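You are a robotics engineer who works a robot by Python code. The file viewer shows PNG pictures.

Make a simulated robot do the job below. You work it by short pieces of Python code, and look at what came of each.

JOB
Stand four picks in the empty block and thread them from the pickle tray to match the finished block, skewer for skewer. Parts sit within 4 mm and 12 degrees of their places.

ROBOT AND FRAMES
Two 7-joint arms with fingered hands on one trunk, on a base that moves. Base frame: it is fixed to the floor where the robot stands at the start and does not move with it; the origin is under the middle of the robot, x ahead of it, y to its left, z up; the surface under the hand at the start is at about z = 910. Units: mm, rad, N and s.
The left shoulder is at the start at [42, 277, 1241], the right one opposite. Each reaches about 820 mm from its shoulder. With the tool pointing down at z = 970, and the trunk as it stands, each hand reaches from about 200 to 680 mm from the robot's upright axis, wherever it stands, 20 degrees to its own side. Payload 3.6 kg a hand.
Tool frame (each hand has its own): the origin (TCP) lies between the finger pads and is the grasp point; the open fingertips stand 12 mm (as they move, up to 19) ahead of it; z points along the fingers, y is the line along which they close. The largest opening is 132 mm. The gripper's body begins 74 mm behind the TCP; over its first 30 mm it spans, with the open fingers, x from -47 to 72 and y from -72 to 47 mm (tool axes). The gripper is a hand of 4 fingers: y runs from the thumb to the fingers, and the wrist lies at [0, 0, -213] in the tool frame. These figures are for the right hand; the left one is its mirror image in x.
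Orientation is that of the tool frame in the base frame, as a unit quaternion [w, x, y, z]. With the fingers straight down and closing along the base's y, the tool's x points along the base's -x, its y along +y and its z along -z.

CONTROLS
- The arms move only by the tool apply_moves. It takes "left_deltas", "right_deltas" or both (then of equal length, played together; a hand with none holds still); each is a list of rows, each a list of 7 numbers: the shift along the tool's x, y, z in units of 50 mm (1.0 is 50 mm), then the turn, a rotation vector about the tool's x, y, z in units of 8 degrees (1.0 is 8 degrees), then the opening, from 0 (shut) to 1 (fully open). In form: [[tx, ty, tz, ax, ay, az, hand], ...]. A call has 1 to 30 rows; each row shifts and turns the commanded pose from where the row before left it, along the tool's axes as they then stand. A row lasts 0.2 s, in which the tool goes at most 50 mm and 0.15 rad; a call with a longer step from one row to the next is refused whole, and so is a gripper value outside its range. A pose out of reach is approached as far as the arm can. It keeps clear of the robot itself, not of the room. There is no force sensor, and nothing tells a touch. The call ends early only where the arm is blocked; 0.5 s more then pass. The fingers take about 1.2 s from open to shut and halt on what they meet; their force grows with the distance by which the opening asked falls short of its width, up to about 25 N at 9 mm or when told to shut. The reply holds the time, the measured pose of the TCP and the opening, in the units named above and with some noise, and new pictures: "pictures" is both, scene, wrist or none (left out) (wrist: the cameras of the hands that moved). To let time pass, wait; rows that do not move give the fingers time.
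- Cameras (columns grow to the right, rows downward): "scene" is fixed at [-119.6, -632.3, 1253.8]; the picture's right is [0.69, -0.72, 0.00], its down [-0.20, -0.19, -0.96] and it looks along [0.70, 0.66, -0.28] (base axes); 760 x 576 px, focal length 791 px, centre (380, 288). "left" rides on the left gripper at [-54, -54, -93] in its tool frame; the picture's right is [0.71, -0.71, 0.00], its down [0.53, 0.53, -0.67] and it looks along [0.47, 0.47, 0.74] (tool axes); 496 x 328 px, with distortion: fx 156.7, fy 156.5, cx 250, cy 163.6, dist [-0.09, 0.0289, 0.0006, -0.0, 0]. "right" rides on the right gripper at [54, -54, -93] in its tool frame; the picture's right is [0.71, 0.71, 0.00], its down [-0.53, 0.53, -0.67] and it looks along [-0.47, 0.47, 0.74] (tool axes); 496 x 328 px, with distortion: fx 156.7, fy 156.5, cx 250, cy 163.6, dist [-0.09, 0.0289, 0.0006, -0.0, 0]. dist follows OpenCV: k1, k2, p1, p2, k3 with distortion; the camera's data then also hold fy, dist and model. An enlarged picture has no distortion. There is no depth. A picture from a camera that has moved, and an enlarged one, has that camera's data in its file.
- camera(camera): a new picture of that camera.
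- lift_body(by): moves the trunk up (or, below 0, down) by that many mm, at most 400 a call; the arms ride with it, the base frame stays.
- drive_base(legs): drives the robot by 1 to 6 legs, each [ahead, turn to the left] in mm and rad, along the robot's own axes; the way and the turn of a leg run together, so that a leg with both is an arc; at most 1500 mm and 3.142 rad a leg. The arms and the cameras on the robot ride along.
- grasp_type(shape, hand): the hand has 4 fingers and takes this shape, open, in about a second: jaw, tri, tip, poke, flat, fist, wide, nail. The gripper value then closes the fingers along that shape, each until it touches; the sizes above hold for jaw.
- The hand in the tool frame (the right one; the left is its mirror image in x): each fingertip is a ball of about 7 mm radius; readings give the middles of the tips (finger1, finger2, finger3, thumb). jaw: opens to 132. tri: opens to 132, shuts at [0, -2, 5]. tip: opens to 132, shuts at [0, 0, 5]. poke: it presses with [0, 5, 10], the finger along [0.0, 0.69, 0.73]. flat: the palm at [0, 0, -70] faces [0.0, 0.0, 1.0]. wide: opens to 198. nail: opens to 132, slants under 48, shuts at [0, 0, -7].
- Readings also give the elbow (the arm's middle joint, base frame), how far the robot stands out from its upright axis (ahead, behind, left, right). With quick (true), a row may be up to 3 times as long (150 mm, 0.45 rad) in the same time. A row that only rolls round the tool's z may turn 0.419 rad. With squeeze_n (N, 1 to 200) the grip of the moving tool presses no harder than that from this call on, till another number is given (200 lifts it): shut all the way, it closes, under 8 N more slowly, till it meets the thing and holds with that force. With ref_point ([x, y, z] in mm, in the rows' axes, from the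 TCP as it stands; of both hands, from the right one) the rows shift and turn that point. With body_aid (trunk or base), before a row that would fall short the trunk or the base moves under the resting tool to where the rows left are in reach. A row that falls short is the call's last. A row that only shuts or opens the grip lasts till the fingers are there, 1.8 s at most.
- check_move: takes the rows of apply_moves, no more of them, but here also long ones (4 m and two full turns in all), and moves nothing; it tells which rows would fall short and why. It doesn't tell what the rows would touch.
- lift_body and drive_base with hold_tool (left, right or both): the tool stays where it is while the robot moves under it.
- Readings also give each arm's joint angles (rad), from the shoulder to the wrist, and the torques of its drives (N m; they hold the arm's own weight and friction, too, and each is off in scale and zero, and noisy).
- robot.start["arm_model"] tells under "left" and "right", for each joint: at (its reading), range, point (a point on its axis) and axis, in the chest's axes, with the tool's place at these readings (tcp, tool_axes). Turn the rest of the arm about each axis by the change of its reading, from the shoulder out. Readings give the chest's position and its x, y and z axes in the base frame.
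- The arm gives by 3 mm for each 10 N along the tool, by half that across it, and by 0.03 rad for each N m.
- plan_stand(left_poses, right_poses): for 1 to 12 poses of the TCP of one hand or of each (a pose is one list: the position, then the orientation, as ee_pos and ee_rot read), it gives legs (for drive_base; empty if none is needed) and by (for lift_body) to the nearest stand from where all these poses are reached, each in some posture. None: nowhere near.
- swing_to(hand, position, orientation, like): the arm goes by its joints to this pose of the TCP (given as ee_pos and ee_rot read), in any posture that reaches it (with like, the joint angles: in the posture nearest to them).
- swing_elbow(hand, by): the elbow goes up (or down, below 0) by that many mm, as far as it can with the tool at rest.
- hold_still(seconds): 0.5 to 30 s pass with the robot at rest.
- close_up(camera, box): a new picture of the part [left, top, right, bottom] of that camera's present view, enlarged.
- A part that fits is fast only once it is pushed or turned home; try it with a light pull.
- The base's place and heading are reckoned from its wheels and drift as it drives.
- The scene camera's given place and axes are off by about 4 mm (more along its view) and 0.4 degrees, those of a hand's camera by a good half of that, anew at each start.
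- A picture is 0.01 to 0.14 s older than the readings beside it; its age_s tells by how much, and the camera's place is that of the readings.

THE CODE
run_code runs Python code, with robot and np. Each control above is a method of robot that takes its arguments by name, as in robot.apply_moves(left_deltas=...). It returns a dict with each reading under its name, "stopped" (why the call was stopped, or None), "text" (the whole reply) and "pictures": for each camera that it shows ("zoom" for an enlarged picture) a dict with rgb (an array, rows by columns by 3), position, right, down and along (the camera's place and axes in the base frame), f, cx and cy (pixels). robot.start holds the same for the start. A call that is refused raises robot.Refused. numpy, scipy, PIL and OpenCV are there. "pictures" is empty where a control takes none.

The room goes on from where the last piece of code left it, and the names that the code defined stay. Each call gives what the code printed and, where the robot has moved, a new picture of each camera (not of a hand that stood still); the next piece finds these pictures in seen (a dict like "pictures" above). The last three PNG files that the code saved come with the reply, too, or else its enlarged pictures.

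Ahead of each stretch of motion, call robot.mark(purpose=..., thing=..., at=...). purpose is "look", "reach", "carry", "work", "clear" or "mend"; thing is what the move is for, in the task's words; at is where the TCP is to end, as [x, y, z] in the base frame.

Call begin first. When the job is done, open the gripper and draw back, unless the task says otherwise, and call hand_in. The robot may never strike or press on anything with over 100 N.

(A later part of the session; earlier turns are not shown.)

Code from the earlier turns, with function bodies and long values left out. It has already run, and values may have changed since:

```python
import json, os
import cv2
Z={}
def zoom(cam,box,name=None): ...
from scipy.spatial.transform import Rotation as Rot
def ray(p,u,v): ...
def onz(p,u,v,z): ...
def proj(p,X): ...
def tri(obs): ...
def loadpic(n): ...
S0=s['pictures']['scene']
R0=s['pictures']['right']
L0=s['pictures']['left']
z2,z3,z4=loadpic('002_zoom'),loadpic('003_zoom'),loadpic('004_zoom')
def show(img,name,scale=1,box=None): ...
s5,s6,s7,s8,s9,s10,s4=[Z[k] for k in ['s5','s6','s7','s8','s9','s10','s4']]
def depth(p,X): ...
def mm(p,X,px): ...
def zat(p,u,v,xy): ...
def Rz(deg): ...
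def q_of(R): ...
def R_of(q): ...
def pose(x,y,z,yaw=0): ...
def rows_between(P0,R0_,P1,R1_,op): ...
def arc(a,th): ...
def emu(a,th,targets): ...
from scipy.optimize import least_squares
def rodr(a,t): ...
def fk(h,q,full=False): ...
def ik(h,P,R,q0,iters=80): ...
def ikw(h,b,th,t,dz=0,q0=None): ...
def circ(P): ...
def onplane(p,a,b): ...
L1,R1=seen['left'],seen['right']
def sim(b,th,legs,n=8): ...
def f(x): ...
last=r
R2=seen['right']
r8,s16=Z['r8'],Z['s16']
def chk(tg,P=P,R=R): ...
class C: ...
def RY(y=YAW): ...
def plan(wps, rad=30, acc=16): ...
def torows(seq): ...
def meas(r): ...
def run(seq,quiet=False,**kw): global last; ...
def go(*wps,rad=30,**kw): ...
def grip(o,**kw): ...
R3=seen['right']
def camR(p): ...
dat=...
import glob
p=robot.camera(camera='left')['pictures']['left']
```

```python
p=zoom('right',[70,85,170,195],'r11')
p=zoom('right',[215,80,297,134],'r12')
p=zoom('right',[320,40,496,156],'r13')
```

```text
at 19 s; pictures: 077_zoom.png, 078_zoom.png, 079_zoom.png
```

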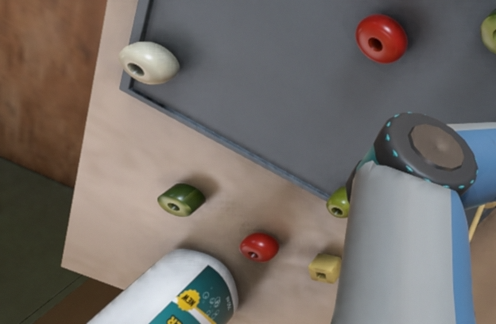

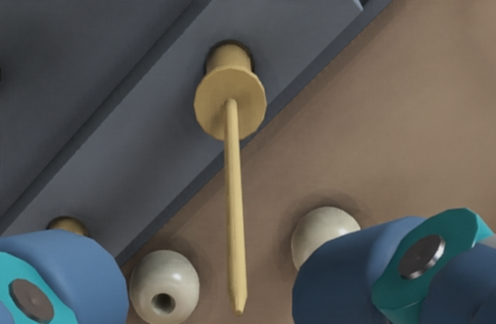

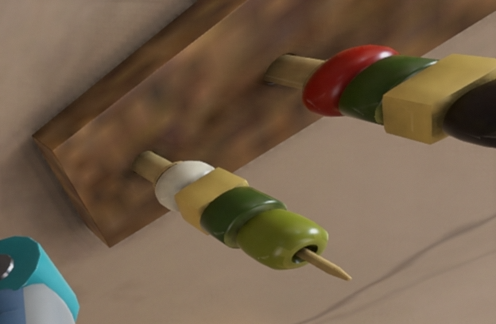

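```python
p=zoom('scene',[300,165,426,261],'s18')
p=zoom('scene',[310,270,436,366],'s19')
p=zoom('right',[205,108,295,188],'r14')
```

```text
at 19 s; pictures: 080_zoom.png, 081_zoom.png, 082_zoom.png
```

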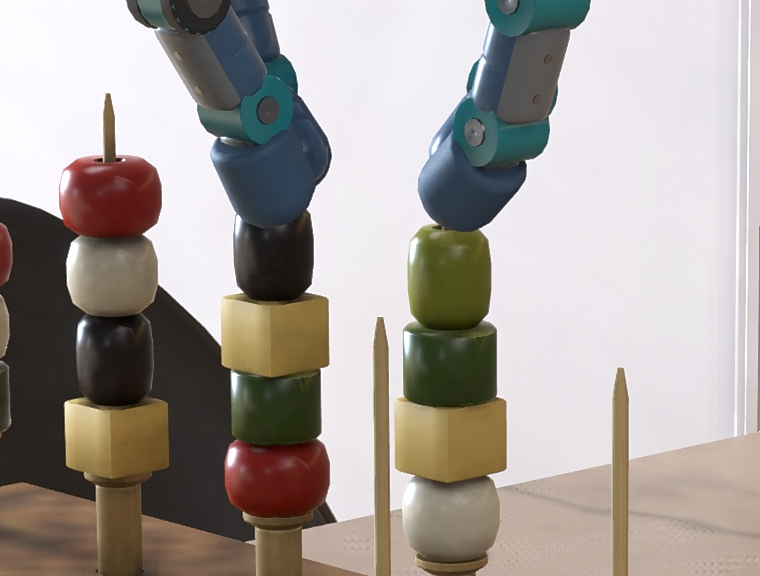

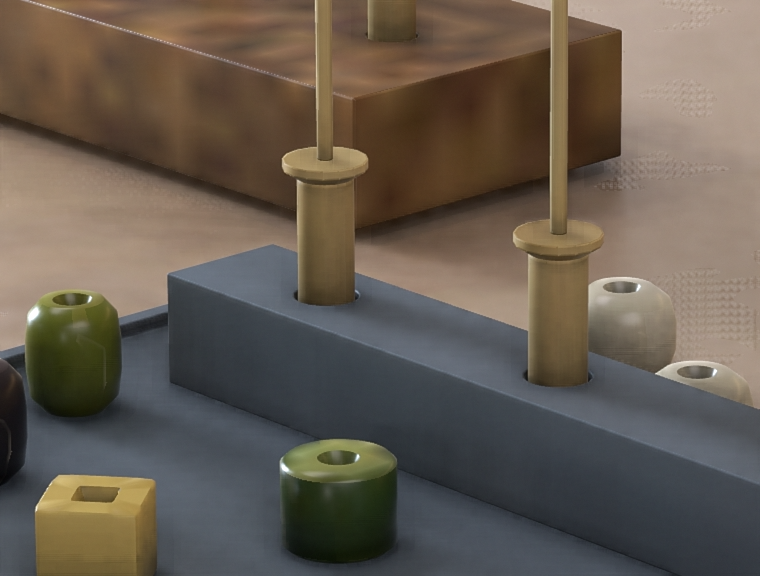

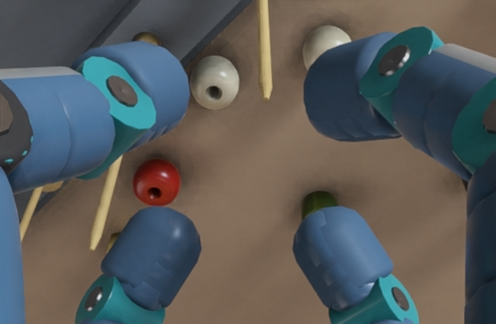

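```python
for k in Z: globals()[k]=Z[k]
MP=np.array([54,-54,-93.]); 
MR=np.array([[1/2**.5,1/2**.5,0],[-0.5261,0.5261,0.6682],[-0.4725,0.4725,0.744]]).T
MR[:,1]*=1; MR[:,1]=np.cross(MR[:,2],MR[:,0]); MR/=np.linalg.norm(MR,axis=0)
print(MR.T)
def hand_from_cam(p):
    R=camR(p)@MR.T;U,_,Vt=np.linalg.svd(R);R=U@Vt;return p['position']-R@MP,R
STOP={}
def addstop(name,p,r=None,Pm=None,Rm=None):
    P,R=hand_from_cam(p)
    if r is not None: Pm,Rm=meas(r)
    STOP[name]=((2*P+np.array(Pm))/3,Rot.from_matrix(np.array([R,R,Rm])).mean().as_matrix())
addstop('A',R2,Pm=[422.7,329.4,1235.6],Rm=R_of([0.0,-0.15,0.989,0.001]))
addstop('B',R3,last)
OB=[]
def ob(cam,p,**pts):
    for n,uv in pts.items(): OB.append((cam,p,n,uv))
ob('A',r8,h1=(279,262),h2=(248.5,194.5),h3=(209,107.5),olvC=(310,45),tc=(397,246))
ob('S',s16,h1=(198.5,111),h2=(294.5,149.7),h3=(397,192),h4=(510.5,239),olvC=(144,289))
ob('S',S0,tc=(67,314))
ob('B',r10,blkB=(252,75),olvA=(343,114),chA=(152,153),ghA=(210,245),tomA=(86,254),rk1=(372,157),rk2=(411,208))
ob('B',r12,c1=(230.5,103),t1=(240,314),onC=(162,303))
ob('B',r11,onA=(136,69),ghC=(174,208),tomC=(253,256),chC=(320,272),olvB=(337,211))
ob('B',r13,ft4=(351,279),fb1=(32,136),fb2=(108,247))
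ob('B',r14,tomB=(154,193),t3=(92,250))
ob('S',s6,blkA=(118,267),blkB=(359,148),olvA=(435,95),chA=(455,249),ghA=(646,220),tomA=(646,332))
ob('S',s19,rk1=(168,273),rk2=(273,244),c1=(325,159),c2=(558.5,233.5),onC=(696,372),onB=(621,287),fb1=(355,98),fb2=(621,31))
ob('S',s18,t1=(380,317),t2=(621,368))
ob('S',s9,t3=(65,66),t4=(488,155))
ob('S',z2,ft4=(522,124))
ob('S',s4,olvB=(182,101),ghC=(259,416),tomC=(484,340),chC=(567,250))
ob('S',S0,onA=(371,432))
ob('S',s5,ghB=(466,226),tomB=(404,348),chB=(652,388))
AX=[('B',r14,247,'B',[0,0,5]),('S',s18,376.3,'B',[0,0,5])]   # column of the hand's axis
def rv(v): return Rot.from_rotvec(np.radians(v)).as_matrix()
CAL=C();CAL.s=np.zeros(6);CAL.m=np.zeros(6)
def setcam(p,P,R):
    q=dict(p);q['position']=P;q['right'],q['down'],q['along']=R[:,0],R[:,1],R[:,2];return q
def scam(p,x=None):
    x=CAL.s if x is None else x
    return setcam(p,S0['position']+x[:3],rv(x[3:])@camR(S0))
def hcam(p,P,R,m=None):
    m=CAL.m if m is None else m
    return setcam(p,P+R@(MP+m[:3]),R@rv(m[3:])@MR)
PT={};EXTRA=[]
def BA(verbose=True):
    cnt={}
    for c,p,n,uv in OB: cnt.setdefault(n,set()).add(c)
    names=[n for n in cnt if len(cnt[n])>1];st=list(STOP)
    def cams(x):
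        hp={k:(STOP[k][0]+x[12+6*i:15+6*i],rv(x[15+6*i:18+6*i])@STOP[k][1]) for i,k in enumerate(st)}
        return hp,(lambda c,p: scam(p,x[:6]) if c=='S' else hcam(p,*hp[c],x[6:12]))
    n0=12+6*len(st);x0=np.zeros(n0);x0[:6]=CAL.s;x0[6:12]=CAL.m;hp,cf=cams(x0)
    X0=[tri([(cf(c,p),*uv) for c,p,n,uv in OB if n==m])[0] for m in names]
    def res(x,split=False):
        hp,cf=cams(x);X=dict(zip(names,x[n0:].reshape(-1,3)))
        a=[(proj(cf(c,p),X[n])-uv)/1.3 for c,p,n,uv in OB if n in X]
        b=[(proj(cf(c,p),hp[k][0]+hp[k][1]@np.array(t))[0]-u)/1.5 for c,p,u,k,t in AX]
        pr=np.r_[x[:3]/12,x[3:6]/np.array([.4,.4,1]),x[6:9]/2,x[9:12]/.25,(x[12:n0].reshape(-1,6)/np.array([.7,.7,.7,.08,.08,.08])).ravel()]
        ex=[e(X,hp) for e in EXTRA]
        if split: return a,b,ex
        return np.r_[np.ravel(a),b,pr,ex]
    sol=least_squares(res,np.r_[x0,np.ravel(X0)],loss='soft_l1',f_scale=1.5)
    x=sol.x;CAL.s,CAL.m=x[:6],x[6:12];CAL.hp=cams(x)[0];PT.update(zip(names,x[n0:].reshape(-1,3)))
    a,b,ex=res(x,True)
    print('scene',CAL.s,'mount',CAL.m,'rms',np.sqrt(np.mean(np.square(a))),'ax',np.array(b),'ex',np.array(ex))
    if verbose:
        print('stops',{k:x[12+6*i:18+6*i] for i,k in enumerate(st)})
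        for (c,p,n,uv),e in zip([o for o in OB if o[2] in names],a):
            if np.abs(e).max()>1.5: print('  big',c,n,e*1.3)
        for n in names: print(n,PT[n])
EXTRA[:]=[lambda X,hp:(X['t1'][2]-X['t3'][2])/0.3,lambda X,hp:(X['h1'][2]-X['h3'][2])/0.3,lambda X,hp:(X['tomB'][2]-X['tomC'][2])/0.4,lambda X,hp:(X['olvA'][2]-X['olvB'][2])/0.4,lambda X,hp:(X['h3'][2]-X['fb1'][2])/0.4,lambda X,hp:(X['fb2'][2]-X['fb1'][2])/0.4]
BA()
print('hand B',CAL.hp['B'][0],'cmd',C.P)
```

```text
[[ 0.71  0.71  0.  ]
 [-0.53  0.53 -0.67]
 [-0.47  0.47  0.74]]
scene [3.94 3.08 2.97 0.17 0.31 0.49] mount [ 0.42  0.22  0.09 -0.24 -0.11  0.27] rms 6.882106426453013 ax [-0.23  0.09] ex [27.54 -0.19 -0.02 -0.   -0.7  -0.85]
stops {'A': array([-0.26, -0.13, -0.01, -0.01,  0.02,  0.  ]), 'B': array([ 0.24,  0.12, -0.  , -0.03, -0.02, -0.03])}
  big B rk1 [0.35 4.61]
  big B chC [0.26 3.33]
  big B fb1 [ 2.06 14.75]
  big B t3 [-0.35 87.5 ]
  big S fb1 [-0.68  8.71]
h1 [455.1  379.24 947.3 ]
h2 [451.77 313.71 946.98]
h3 [447.34 247.37 947.36]
olvC [360.42 253.27 934.83]
tc [341.69 435.41 911.1 ]
blkB [473.98  70.9  938.92]
olvA [515.    87.71 939.38]
chA [451.96  10.23 933.2 ]
ghA [497.5   -9.62 933.38]
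tomA [444.87 -62.42 933.93]
rk1 [538.73  83.4  940.46]
rk2 [569.15  82.1  940.18]
c1 [552.22  48.37 970.23]
t1 [ 552.6    48.4  1070.08]
onC [587.39 -24.29 931.54]
onA [ 339.6  -174.06  936.24]
ghC [ 367.75 -303.11  928.61]
tomC [ 428.32 -321.1   929.62]
chC [ 481.56 -311.19  928.79]
olvB [ 469.49 -206.66  939.38]
ft4 [ 693.75  167.46 1074.81]
fb1 [639.33 126.92 947.64]
fb2 [733.94 127.73 947.3 ]
tomB [603.23 -95.68 929.61]
t3 [ 574.22  -67.02 1061.82]
hand B [ 548.86   45.39 1106.43] cmd [ 550.   44. 1105.]
at 19 s; pictures: none, as the robot has not moved
```

```python
OB[:]=[o for o in OB if not (o[0]=='B' and o[2] in('t3','fb1','chC','rk1'))]
ob('B',r14,t2=(92,250));ob('B',r13,fb1=(52,152));ob('B',r10,rk1=(372,161))
EXTRA[0]=lambda X,hp:(X['t1'][2]-X['t2'][2])/0.3
BA()
print('hand B',CAL.hp['B'][0],'cmd',C.P)
for n,p,uv,z in [('t3',s9,(65,66),PT['t1'][2]),('t4',s9,(488,155),PT['t1'][2]),('h4',s16,(510.5,239),PT['h3'][2])]:
    print(n,onz(scam(p),*uv,z))
print('table z',zat(scam(s16),449,405,onz(scam(s16),444,299,PT['h3'][2])),zat(scam(s19),171,382,PT['rk1']))
```

```text
scene [4.07 3.19 4.85 0.06 0.32 0.5 ] mount [-0.44  0.66  0.13 -0.15  0.01  0.11] rms 0.25941535171663194 ax [-0.1   0.02] ex [ 0.28 -0.14  0.11  0.02 -0.1  -0.03]
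stops {'A': array([-0.12,  0.02,  0.  ,  0.  ,  0.01,  0.  ]), 'B': array([ 0.11, -0.03, -0.02, -0.01, -0.01, -0.01])}
h1 [455.35 379.52 946.84]
h2 [452.04 313.94 946.7 ]
h3 [447.83 247.83 946.88]
olvC [360.62 253.32 934.7 ]
tc [341.54 435.25 910.77]
blkB [473.94  70.48 939.32]
olvA [514.92  87.33 939.73]
chA [452.11   9.97 933.63]
ghA [497.72  -9.77 933.79]
tomA [445.3  -62.4  934.34]
rk2 [569.13  81.81 940.49]
c1 [552.19  48.14 970.62]
t1 [ 552.4    48.18 1070.87]
onC [587.63 -24.31 931.88]
onA [ 340.76 -173.89  936.62]
ghC [ 369.3  -302.53  928.72]
tomC [ 429.88 -320.64  929.87]
olvB [ 470.56 -206.26  939.72]
ft4 [ 693.31  167.11 1074.97]
fb2 [734.72 128.16 946.91]
tomB [603.83 -95.54 929.92]
rk1 [538.7   82.88 940.86]
fb1 [647.08 133.95 946.92]
t2 [ 548.33  -21.67 1070.79]
hand B [ 548.73   45.24 1106.41] cmd [ 550.   44. 1105.]
t3 [ 544.39  -91.57 1070.87]
t4 [ 540.61 -161.4  1070.87]
h4 [443.89 181.3  946.88]
table z [397.   149.21 914.42] [538.93  82.67 916.14]
at 19 s; pictures: none, as the robot has not moved
```

```python
np.set_printoptions(precision=1)
OFF=CAL.hp['B'][0]-C.P   # true minus commanded
def hand_now(r=None):
    p=robot.camera(camera='right')['pictures']['right']
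    P,R=hand_from_cam(p);Pm,Rm=meas(last)
    return (2*P+Pm)/3,Rot.from_matrix(np.array([R,R,Rm])).mean().as_matrix()
def zoom_at(cam,X,w=None,P=None,R=None):
    if cam=='scene':
        u,v=proj(scam(S0),X);w=w or 126;h=w*576/760;W,H=760,576
    else:
        u,v=proj(hcam(R3,P,R),X);w=w or 82;h=w*328/496;W,H=496,328
    l=int(np.clip(u-w/2,0,W-w));t=int(np.clip(v-h/2,0,H-h))
    p=zoom(cam,[l,t,int(l+w),int(t+h)])
    return scam(p) if cam=='scene' else hcam(p,P,R)
def draw(p,curves,scale=1.0,col=(0,255,255)):
    im=cv2.resize(np.ascontiguousarray(p['rgb']),None,fx=scale,fy=scale,interpolation=cv2.INTER_CUBIC)
    for c in curves:
        uv=(np.atleast_2d(proj(p,c))+0.5)*scale-0.5
        for u,v in uv:
            if abs(u)<5000 and abs(v)<5000: cv2.circle(im,(int(round(u*8)),int(round(v*8))),6,col,-1,cv2.LINE_AA,3)
    return im
def line(a,b,n=30): return np.linspace(np.array(a,float),np.array(b,float),n)
def ring(c,r,n=24): 
    t=np.arange(n)*2*np.pi/n;return np.array(c)+np.c_[r*np.cos(t),r*np.sin(t),0*t]
def side(*ims):
    h=max(i.shape[0] for i in ims)
    return np.hstack([np.pad(i,((0,h-i.shape[0]),(0,0),(0,0))) for i in ims])
robot.mark(purpose='reach',thing='first pick',at=[552,48,1013])
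tgt=np.array([552.3,48.2,1013])-OFF
r=go((tgt+[0,0,62],None,28,30),(tgt,None,18,30),rad=10)
print(r['right_fingertips'])
P,R=hand_now();print(P,P-C.P)
a=zoom_at('scene',P+[0,0,10]);b=zoom_at('right',P+[0,0,5],110,P,R)
ax=[line(P+R@[0,0,-70],P+R@[0,0,40],23)]
show(side(draw(a,ax),draw(b,ax,1.6)),'a.png')
```

```text
t=20.3 rows=5 cmd=[ 553.6   47.  1011.6] err=[-1.6 -0.2  2. ] rot=[0.01, 0.32, 0.1] open=18.1/18.0 elbow=[329.9, -127.2, 1290.0]
[[10.3, 0.5, 3.3], [-0.3, 10.0, 3.3], [-10.8, -0.6, 2.5], [0.0, -13.1, 4.2]]
[ 553.9   47.7 1013.4] [0.3 0.8 1.8]
at 20 s; pictures: scene, right, a.png
```

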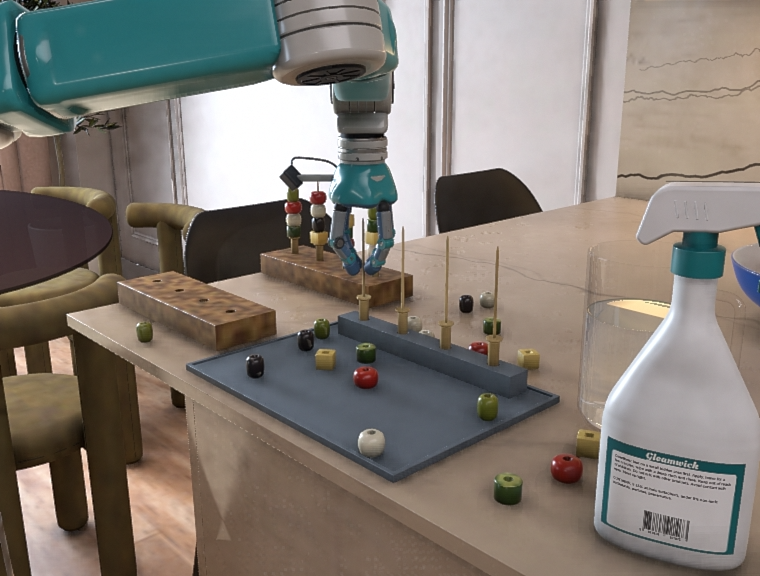

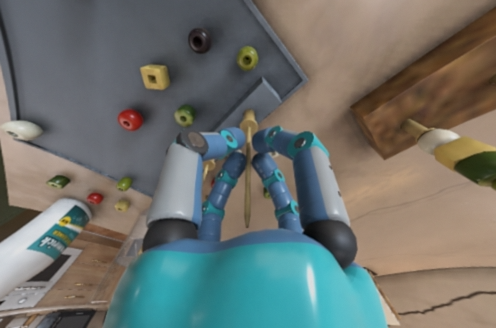

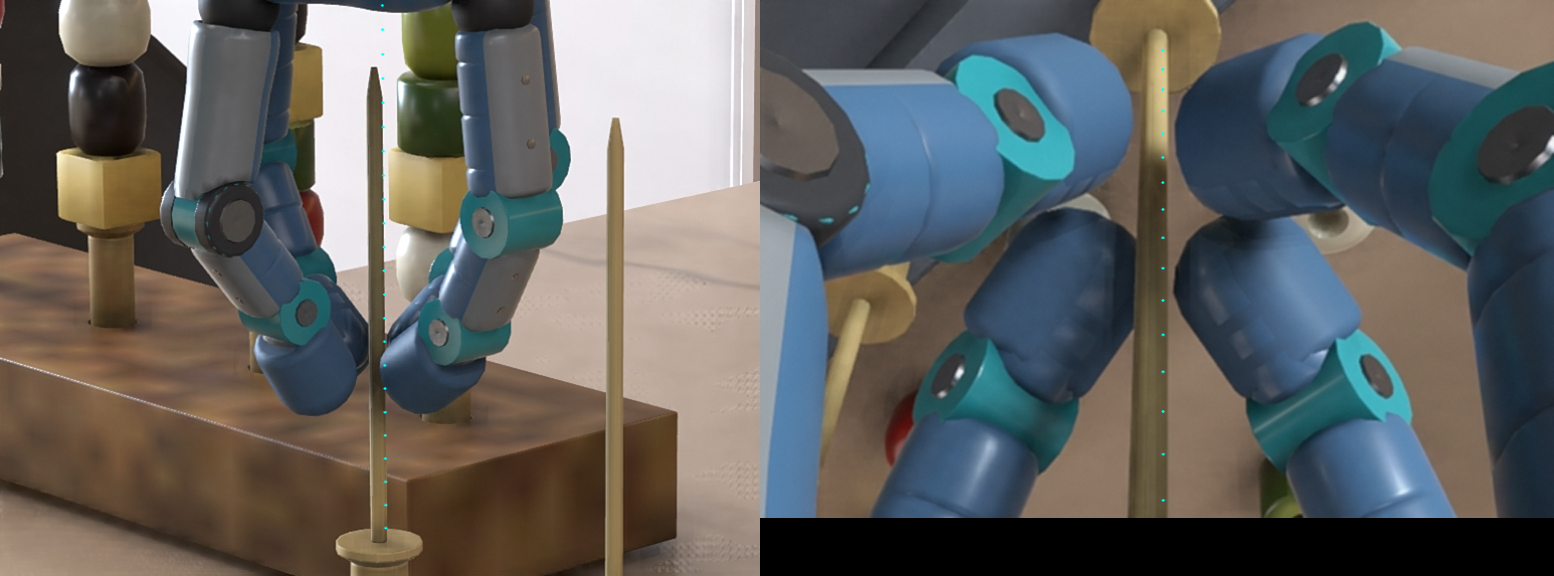

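```python
r=grip(0,squeeze_n=10)
print(r['right_fingertips'],r['right_opening'])
a=zoom_at('scene',P+[0,0,-5]);b=zoom_at('right',P+[0,0,5],110,P,R)
show(side(draw(a,[]),draw(b,[],1.6)),'a.png')
```

```text
t=21.8 rows=1 cmd=[ 553.6   47.  1011.6] err=[-2.4  0.4  0.8] rot=[0.01, 0.32, 0.1] open=5.2/0.0 elbow=[332.2, -130.0, 1288.7]
[[8.3, -0.2, 2.9], [-0.7, 5.6, 3.4], [-8.5, -0.2, 2.9], [0.3, -5.6, 3.6]] 5.2
at 22 s; pictures: scene, right, a.png
```

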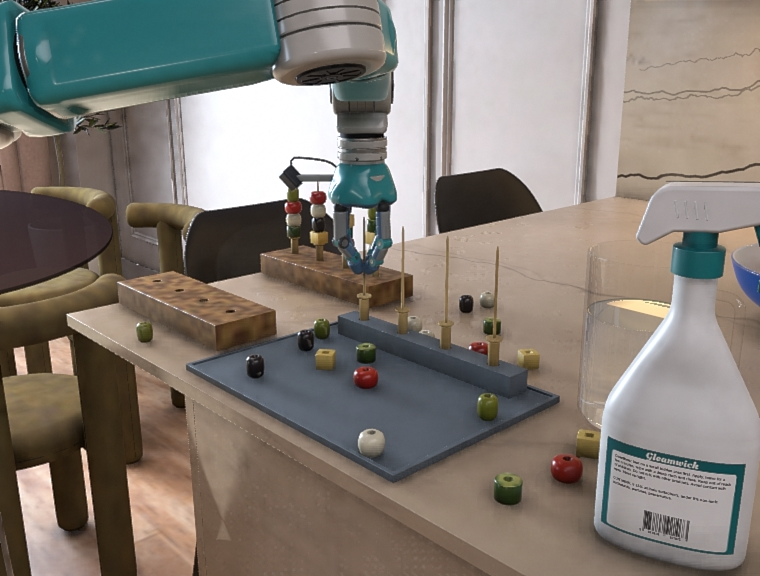

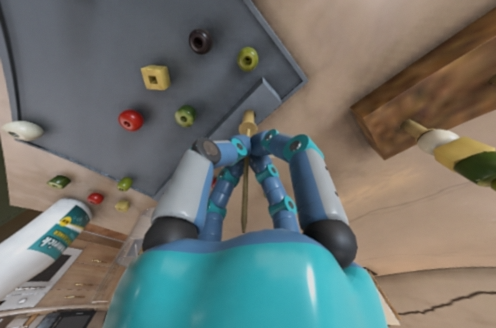

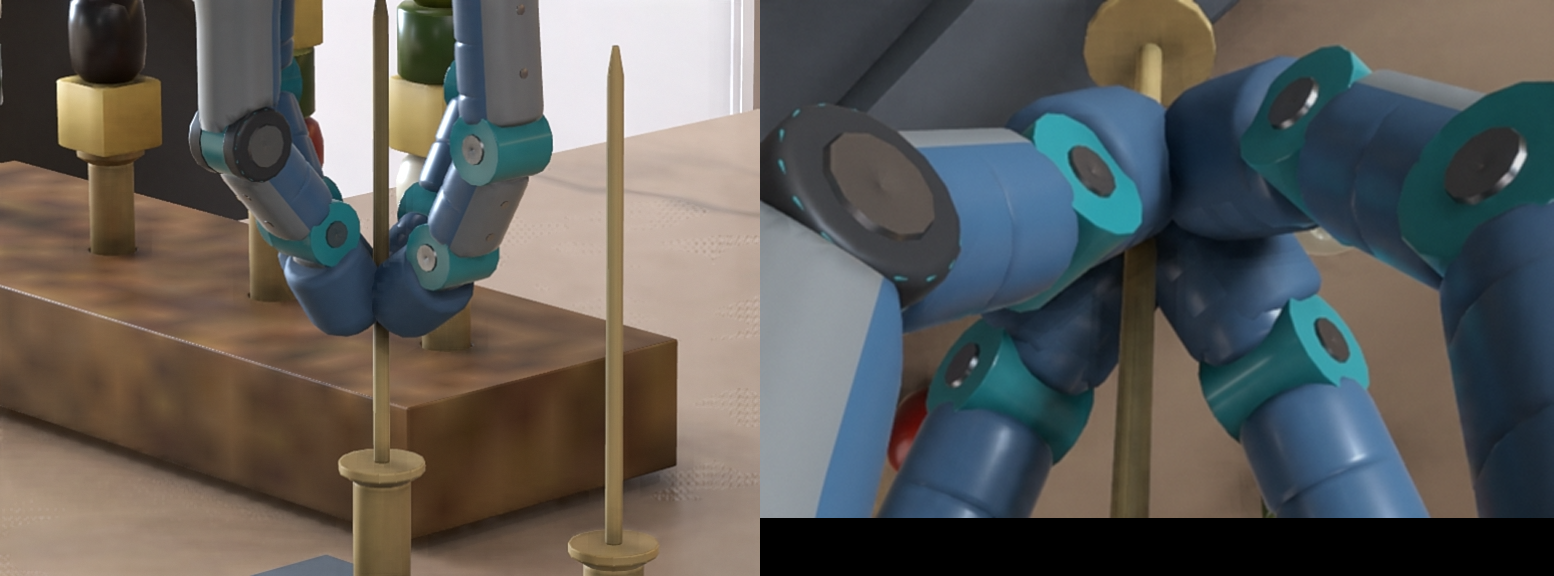

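```python
robot.mark(purpose='carry',thing='first pick, out of the rack',at=[552,48,1058])
r=go((C.P+[0,0,45],None,0,14))
print(r['right_fingertips'],r['right_opening'])
P,R=hand_now();print(P,P-C.P)
a=zoom_at('scene',P+[0,0,-25],230);b=zoom_at('right',P+[0,0,10],200,P,R)
ax=[line(P+R@[0,0,-70],P+R@[0,0,100],18)]
show(side(draw(a,ax),draw(b,ax,1.6)),'a.png')
```

```text
t=23.1 rows=4 cmd=[ 553.6   47.  1056.6] err=[-2.7  0.5  2. ] rot=[0.01, 0.32, 0.1] open=5.0/0.0 elbow=[326.1, -133.4, 1301.8]
[[8.5, -0.1, 3.1], [-0.1, 4.6, 4.6], [-8.5, -0.2, 2.9], [0.3, -5.6, 3.6]] 5.0
[ 552.    46.9 1059.4] [-1.6 -0.1  2.8]
at 23 s; pictures: scene, right, a.png
```

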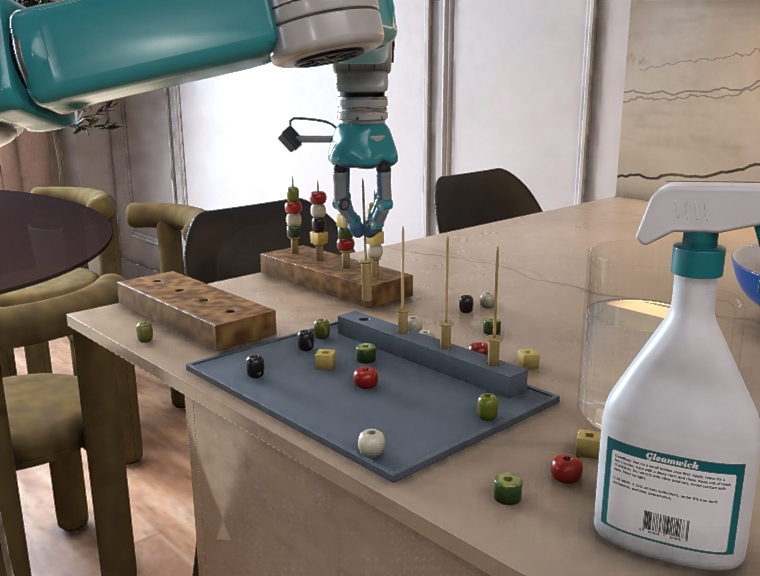

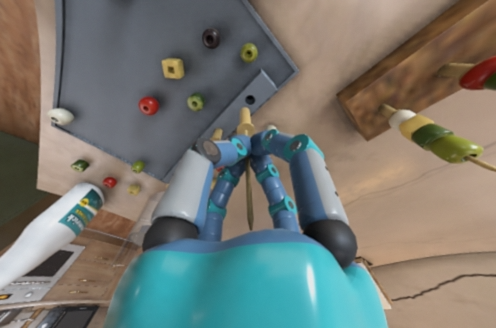

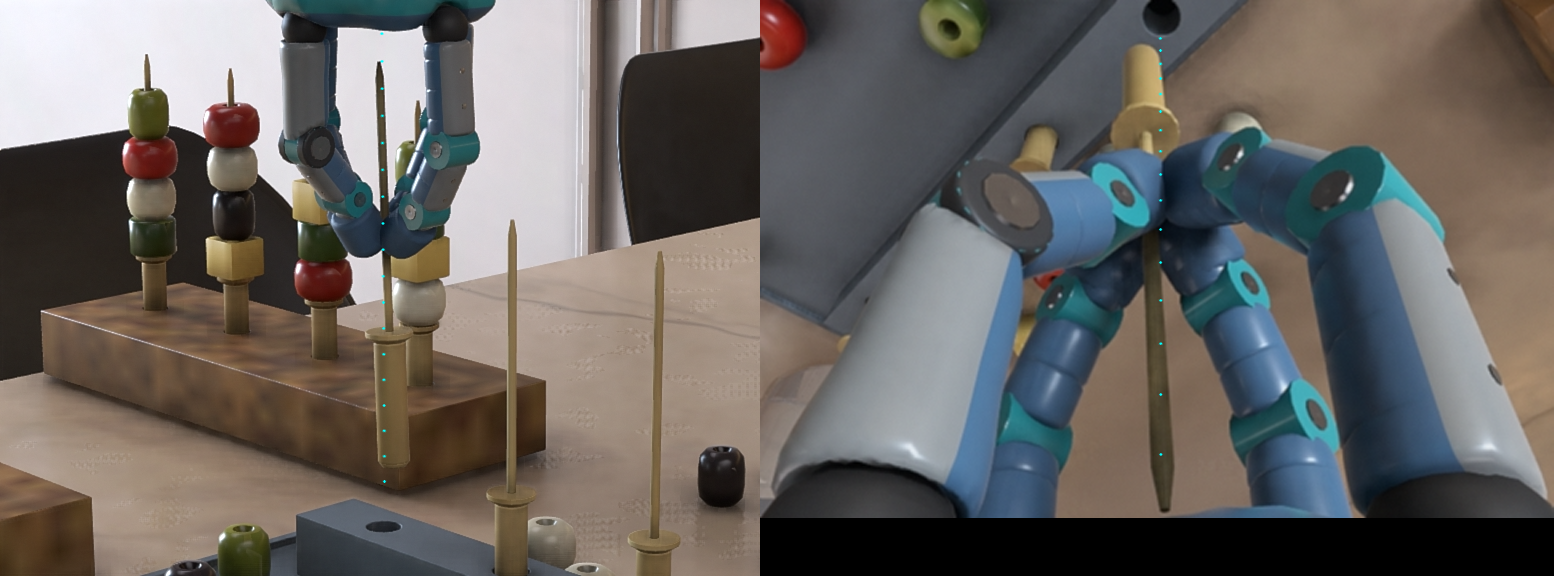

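```python
from scipy.ndimage import map_coordinates,gaussian_filter
from scipy.optimize import minimize
def grads(p,sig=1.2):
    if '_g' not in p:
        im=cv2.cvtColor(np.ascontiguousarray(p['rgb']),cv2.COLOR_RGB2LAB).astype(float);im[...,1:]*=2.0
        gx=np.stack([gaussian_filter(im[...,i],sig,order=(0,1)) for i in range(3)],-1);gy=np.stack([gaussian_filter(im[...,i],sig,order=(1,0)) for i in range(3)],-1)
        p['_g']=(gx,gy)
    return p['_g']
def escore(p,uv,nrm,cap=12):
    gx,gy=grads(p);co=[uv[:,1],uv[:,0]]
    g=np.stack([map_coordinates(gx[...,i],co,order=1)*nrm[:,0]+map_coordinates(gy[...,i],co,order=1)*nrm[:,1] for i in range(3)],1)
    m=np.linalg.norm(g,axis=1);return np.mean(m/(m+cap))
def latdir(p,X,d=(0,0,1)):
    n=np.cross(np.array(X)-p['position'],d);n/=np.linalg.norm(n);return n if n@p['right']>0 else -n
def cyl_edges(p,X,d,segs,step=1.5):
    ss=np.concatenate([np.arange(a,b,step) for a,b,r in segs]);rr=np.concatenate([np.full(len(np.arange(a,b,step)),r) for a,b,r in segs])
    n=latdir(p,X,d);c=X+ss[:,None]*d
    return np.vstack([c+rr[:,None]*n,c-rr[:,None]*n]),n
def fitline(p,X,segs,off=8,slope=0.09,d0=np.array([0,0,1.])):
    n=latdir(p,X,d0);t=proj(p,X+n)-proj(p,X);t/=np.linalg.norm(t)
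    def sc(x):
        d=d0+x[1]/100*n;d/=np.linalg.norm(d);E,_=cyl_edges(p,X+x[0]*n,d,segs)
        return -escore(p,proj(p,E),np.tile(t,(len(E),1)))
    g=[(a,b) for a in np.arange(-off,off+.01,0.3) for b in np.arange(-slope*100,slope*100+.01,0.6)]
    x=g[int(np.argmin([sc(v) for v in g]))]
    o=minimize(sc,x,method='Nelder-Mead',options=dict(xatol=.01,fatol=1e-5,initial_simplex=[x,(x[0]+.2,x[1]),(x[0],x[1]+.3)]))
    return n,o.x[0],o.x[1]/100,-o.fun
def line3d(cams,X,segs,**kw):
    f=[fitline(p,X,sg,**kw) for p,sg in zip(cams,segs)]
    A=np.array([v[0][:2] for v in f]);Xn=X+np.r_[np.linalg.solve(A,[v[1] for v in f]),0];d=np.r_[np.linalg.solve(A,[v[2] for v in f]),1]
    return Xn,d/np.linalg.norm(d),[round(v[3],2) for v in f]
# s measured upward from the TCP height
SEG_S=[(15,50,1.6),(-38,-18,1.6),(-88,-50,6.1)];SEG_H=[(10,50,1.6),(-88,-62,6.1)]
X,d,q=line3d([a,b],P,[SEG_S,SEG_H],off=4)
print(X-P,np.degrees(d[:2]),q)
print('tip',zat(a,379,61,X+58*d),'collar',zat(a,388,333,X-42*d),'bottom',zat(a,394,463,X-95*d))
show(side(draw(a,[cyl_edges(a,X,d,SEG_S,4)[0]]),draw(b,[cyl_edges(b,X,d,SEG_H,4)[0]],1.6)),'a.png')
```

```text
[-1.  -2.2  0. ] [1.1 3.1] [np.float64(0.64), np.float64(0.53)]
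tip [ 552.1   47.8 1119.2] collar [ 550.1   42.6 1018.4] bottom [549.4  39.4 968.5]
at 23 s; pictures: a.png
```

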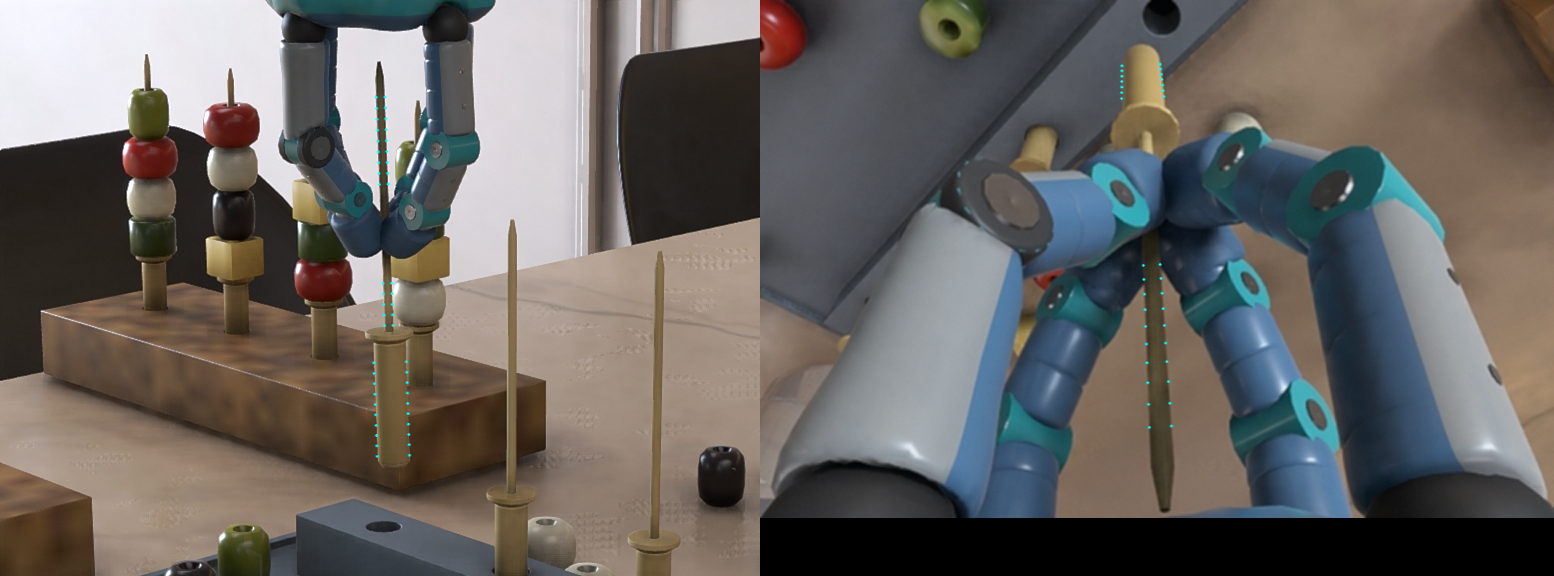

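```python
def align(d):
    ax=np.cross(d,[0,0,1.]);n=np.linalg.norm(ax)
    return np.eye(3) if n<1e-9 else Rot.from_rotvec(ax/n*np.arcsin(n)).as_matrix()
PT['h4']=np.array([443.9,181.3,946.9]);PT['t3']=np.array([544.4,-91.6,1070.9]);PT['t4']=np.array([540.6,-161.4,1070.9])
bot=np.array([549.4,39.4,968.5])
b_t=C.R.T@(bot-P); d_t=C.R.T@d
Rn=Rz(15)@align(d)@C.R
tgt=PT['h1']+[0,0,6]-Rn@b_t-OFF
robot.mark(purpose='carry',thing='first pick, to the far hole of the empty block',at=(tgt-[0,0,28]).round().tolist())
r=go((tgt+[0,0,14],Rn,0,45),(tgt,None,0,14),rad=12)
print(r['right_fingertips'],r['right_opening'])
SEG_S=[(15,50,1.5),(-36,-18,1.5),(-86,-50,5.9)];SEG_H=[(10,50,1.5),(-86,-62,5.9)]
def look_pick(H):
    global a,b,a2,b2,X,d,P,R
    P,R=hand_now();print('hand',P,P-C.P)
    a=zoom_at('scene',P+[0,0,-22],180);b=zoom_at('right',P+[0,0,10],210,P,R)
    X,d,q=line3d([a,b],P+(C.R@b_t)*[1,1,0],[SEG_S,SEG_H],off=3,slope=0.05)
    B=X-d*(-b_t@d_t)
    print('axis',X,'tilt',np.round(np.degrees(d[:2]),2).tolist(),q,'bottom',B,'hole',H)
    a2=zoom_at('scene',H+[0,0,15]);b2=zoom_at('right',H+[0,0,10],82,P,R)
    cv=lambda p:[cyl_edges(p,X,d,[(-90,-50,5.9)],4)[0],ring(H,6.9)]
    show(side(draw(a2,cv(a2),2)[376:776,510:1010],draw(b2,cv(b2),3.2)[150:850,500:1100]),'a.png')
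    return B
B=look_pick(PT['h1'])
```

```text
t=25.9 rows=11 cmd=[ 456.9  381.  1042.6] err=[-2.8 -1.1  1.9] rot=[0.33, 0.08, 0.04] open=5.1/0.0 elbow=[440.8, 78.6, 1283.9]
[[8.5, -0.1, 3.1], [-0.1, 4.6, 4.6], [-8.5, -0.2, 2.9], [0.3, -5.6, 3.6]] 5.1
hand [ 455.3  380.8 1045. ] [-1.6 -0.2  2.4]
axis [ 455.1  379.  1045. ] tilt [0.4, 2.05] [np.float64(0.53), np.float64(0.49)] bottom [454.4 375.8 953.9] hole [455.4 379.5 946.8]
at 26 s; pictures: scene, right, a.png
```

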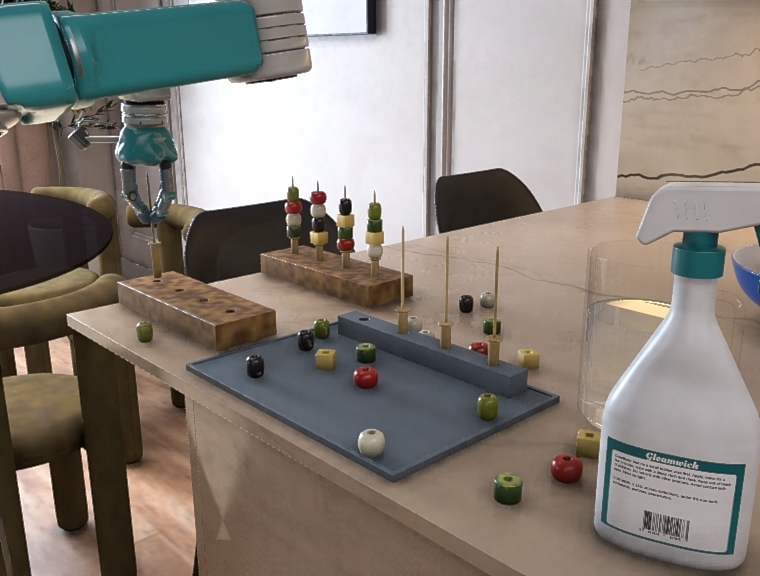

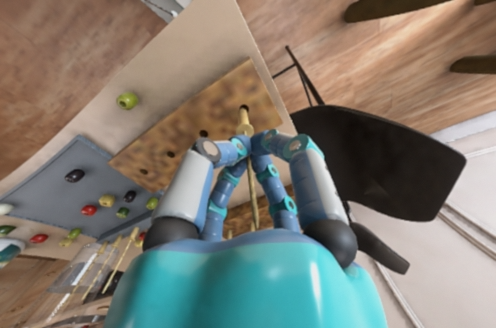

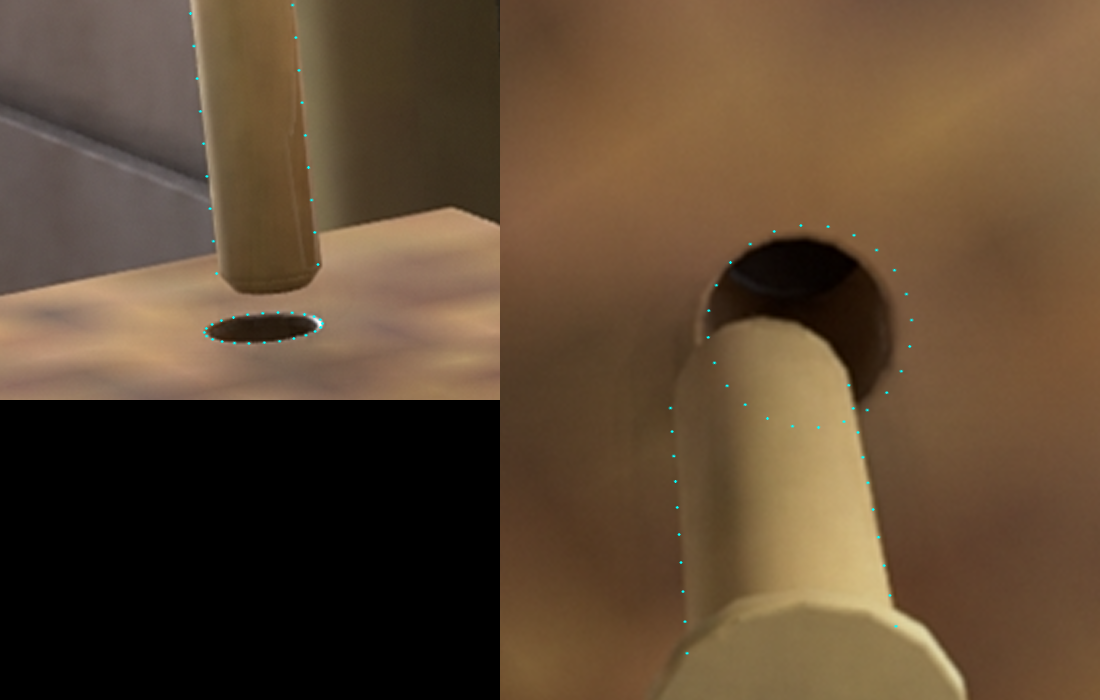

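```python
def fitring(p,H,r,off=3,radial=2,sector=None):
    n=latdir(p,H);m=np.cross([0,0,1.],n);t=np.arange(48)*2*np.pi/48
    U=np.outer(np.cos(t),n)+np.outer(np.sin(t),m)
    if sector is not None: U=U[sector(t)]
    def sc(x):
        c=H+x[0]*n+x[1]*m;uv=proj(p,c+r*U);T=proj(p,c+r*U+0.05*np.cross([0,0,1.],U))-uv;T/=np.linalg.norm(T,axis=1)[:,None]
        return -escore(p,uv,np.c_[T[:,1],-T[:,0]])
    g=[(u,v) for u in np.arange(-off,off+.01,.25) for v in np.arange(-radial,radial+.01,.4)]
    x=g[int(np.argmin([sc(v) for v in g]))]
    o=minimize(sc,x,method='Nelder-Mead',options=dict(xatol=.01,fatol=1e-5,initial_simplex=[x,(x[0]+.2,x[1]),(x[0],x[1]+.3)]))
    return n,o.x[0],o.x[1],-o.fun
def hole_now(H):
    f=[fitring(a2,H,6.7,1.5,3),fitring(b2,H,6.7,2.5,2.4)]
    print('ring',[np.round(v[1:],2).tolist() for v in f])
    return H+np.r_[np.linalg.solve(np.array([v[0][:2] for v in f]),[v[1] for v in f]),0]
H=hole_now(PT['h1']);print(H,H-B)
b_t=C.R.T@(B-P);d_t=C.R.T@d
Rn=align(d)@C.R
tgt=C.P+(H+[0,0,2.0]-B)+C.R@b_t-Rn@b_t
r=go((tgt,Rn,0,6))
B=look_pick(PT['h1']);H=hole_now(PT['h1']);print(H,H-B)
```

```text
ring [[0.24, -0.1, 0.67], [-0.69, -0.53, 0.39]]
[455.2 378.8 946.8] [ 0.8  3.  -7.1]
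t=27.0 rows=3 cmd=[ 457.   380.7 1037.6] err=[-3.2 -1.   2.7] rot=[-0.15, 0.24, -0.04] open=5.4/0.0 elbow=[436.8, 71.5, 1277.2]
hand [ 454.1  380.1 1040.1] [-2.9 -0.7  2.5]
axis [ 455.3  377.3 1040.1] tilt [-0.05, -0.28] [np.float64(0.54), np.float64(0.53)] bottom [455.4 377.8 948.9] hole [455.4 379.5 946.8]
ring [[0.26, 0.21, 0.54], [-0.89, 0.94, 0.4]]
[455.1 378.6 946.8] [-0.2  0.9 -2. ]
at 27 s; pictures: scene, right, a.png
```

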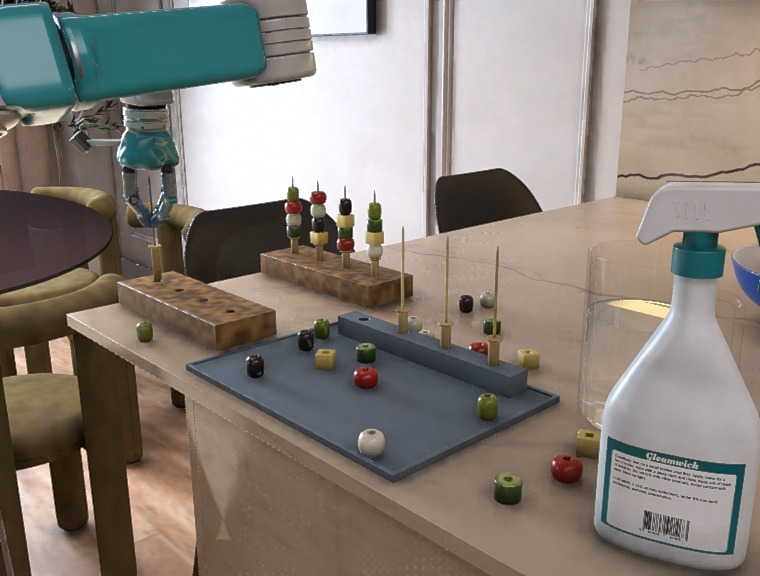

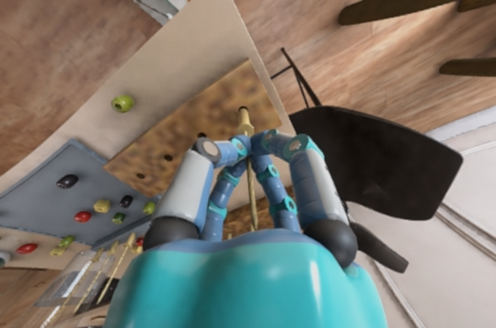

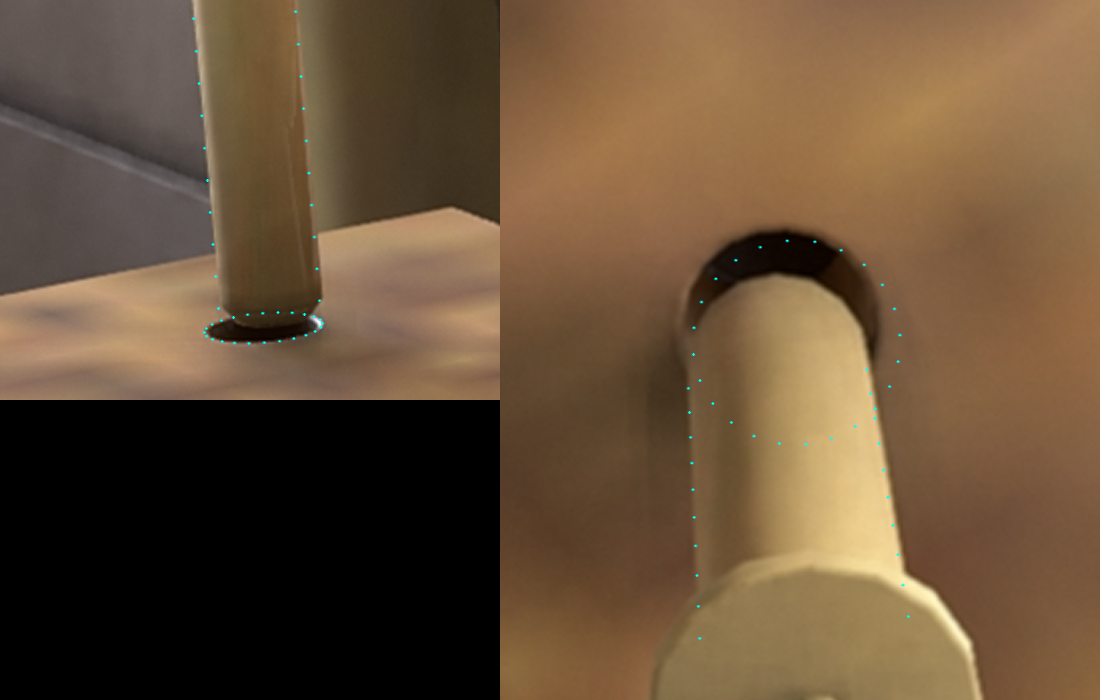

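```python
t0=C.P+[-0.4,0.7,0]
r=go((t0+[0,0,-3],None,0,5),(t0+[0,0,-26],None,0,8),rad=1)
print(r['right_fingertips'],r['right_opening'])
P,R=hand_now();print('hand',P,P-C.P)
a=zoom_at('scene',P+[0,0,-10],180);b=zoom_at('right',P+[0,0,10],210,P,R)
H=PT['h1']
cv=[ring(H,6.9),ring([H[0],H[1],974.7],9),ring([H[0],H[1],1075],1)]
show(side(draw(a,cv,1.3),draw(b,[],1.6)),'a.png')
```

```text
t=28.3 rows=4 cmd=[ 456.6  381.4 1011.6] err=[-3.6 -0.1  4.2] rot=[0.35, 0.13, -0.13] open=5.4/0.0 elbow=[437.4, 71.3, 1265.6]
[[7.1, 0.7, 2.1], [0.6, 5.7, 5.4], [-6.9, 0.1, 1.7], [-0.6, -5.7, 3.9]] 5.4
hand [ 454.   381.9 1016.8] [-2.6  0.5  5.1]
at 28 s; pictures: scene, right, a.png
```

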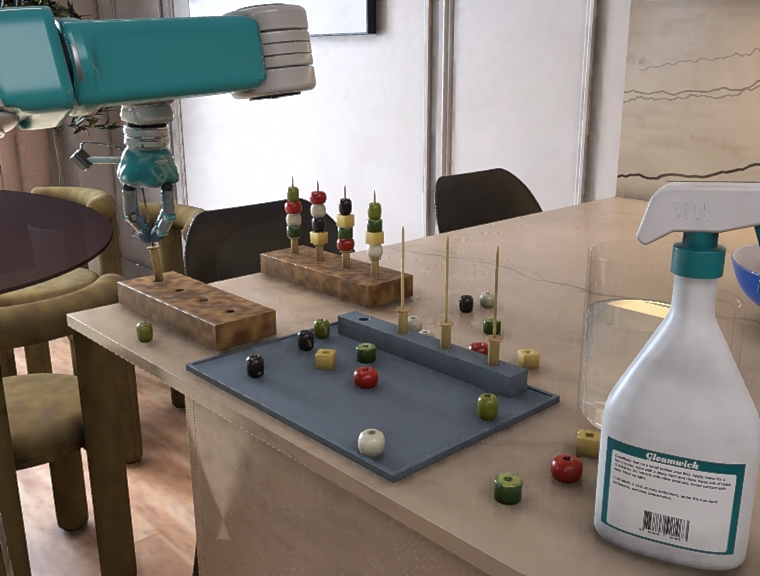

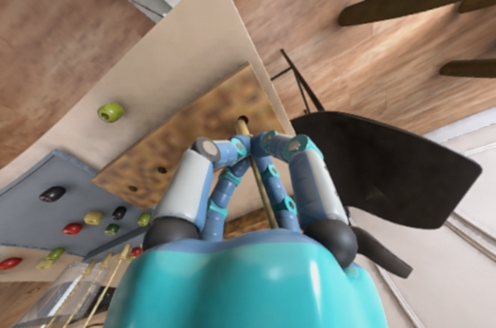

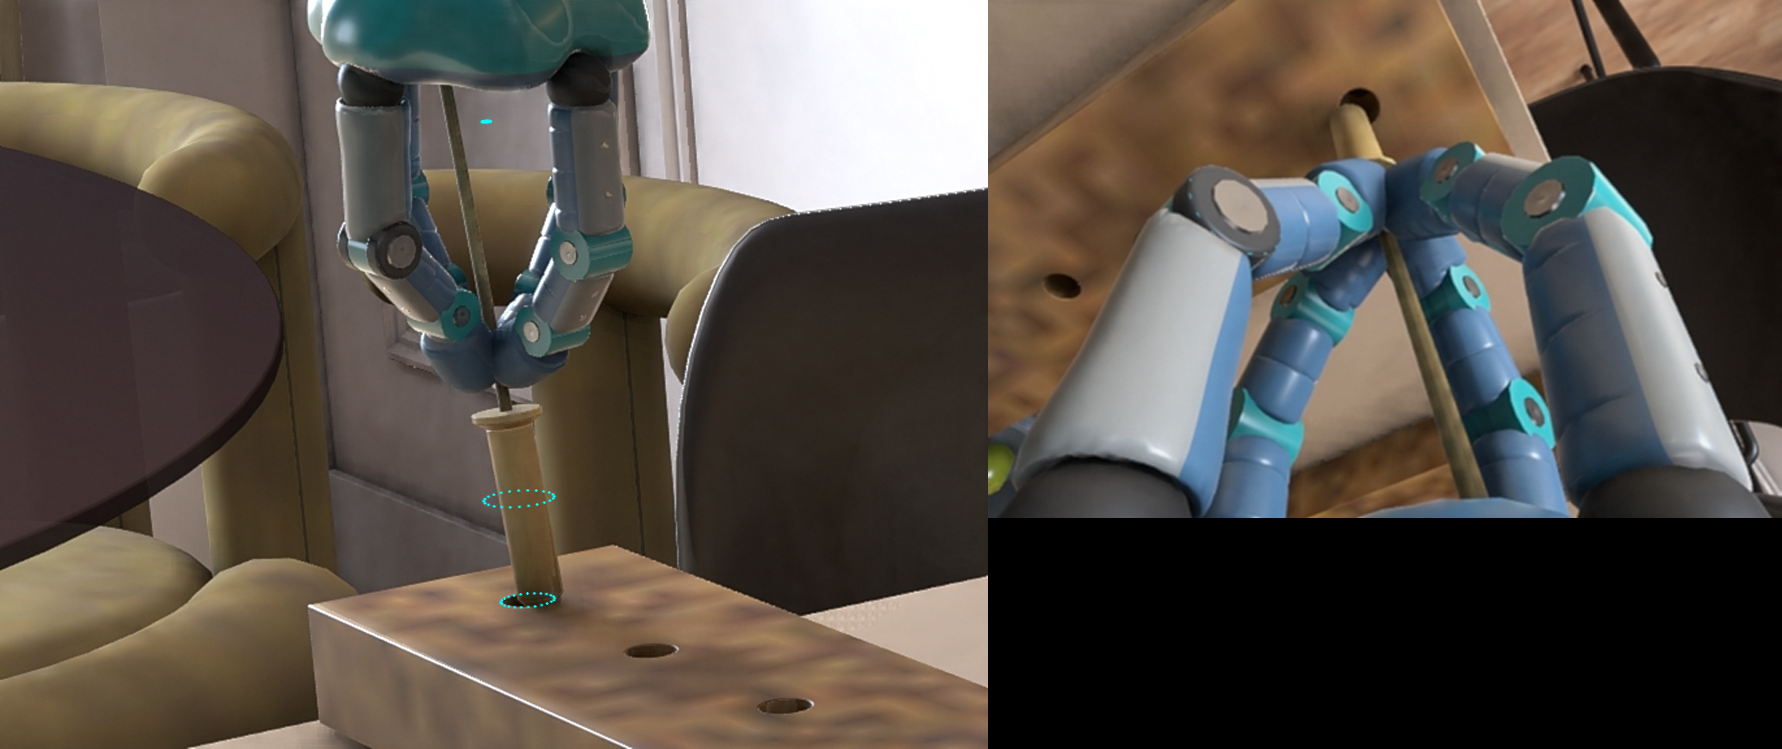

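```python
a2=zoom_at('scene',H+[0,0,15]);b2=zoom_at('right',H+[0,0,10],82,P,R)
show(side(draw(a2,[ring(H,6.9)],2)[376:776,510:1010],draw(b2,[],3.2)[150:850,500:1100]),'b.png')
robot.mark(purpose='mend',thing='first pick, caught on the rim of the hole',at=(C.P+[0,0,7]).round().tolist())
r=go((C.P+[0,0,7.5],None,0,6))
print(r['right_fingertips'],r['right_opening'])
P,R=hand_now();print('hand',P,P-C.P)
a=zoom_at('scene',P+[0,0,-10],180);b=zoom_at('right',P+[0,0,10],210,P,R)
show(side(draw(a,cv,1.3),draw(b,[],1.6)),'a.png')
a2=zoom_at('scene',H+[0,0,15]);b2=zoom_at('right',H+[0,0,10],82,P,R)
show(side(draw(a2,[ring(H,6.9)],2)[376:776,510:1010],draw(b2,[],3.2)[150:850,500:1100]),'c.png')
```

```text
t=29.2 rows=2 cmd=[ 456.6  381.4 1019.1] err=[-3.1 -1.6  1. ] rot=[0.03, 0.09, -0.04] open=5.0/0.0 elbow=[437.2, 73.7, 1264.5]
[[5.6, -0.5, 1.9], [0.6, 5.7, 5.4], [-6.9, 0.1, 1.7], [-0.6, -5.7, 3.9]] 5.0
hand [ 455.   380.  1020.6] [-1.6 -1.4  1.4]
at 29 s; pictures: scene, right, b.png, a.png, c.png
```

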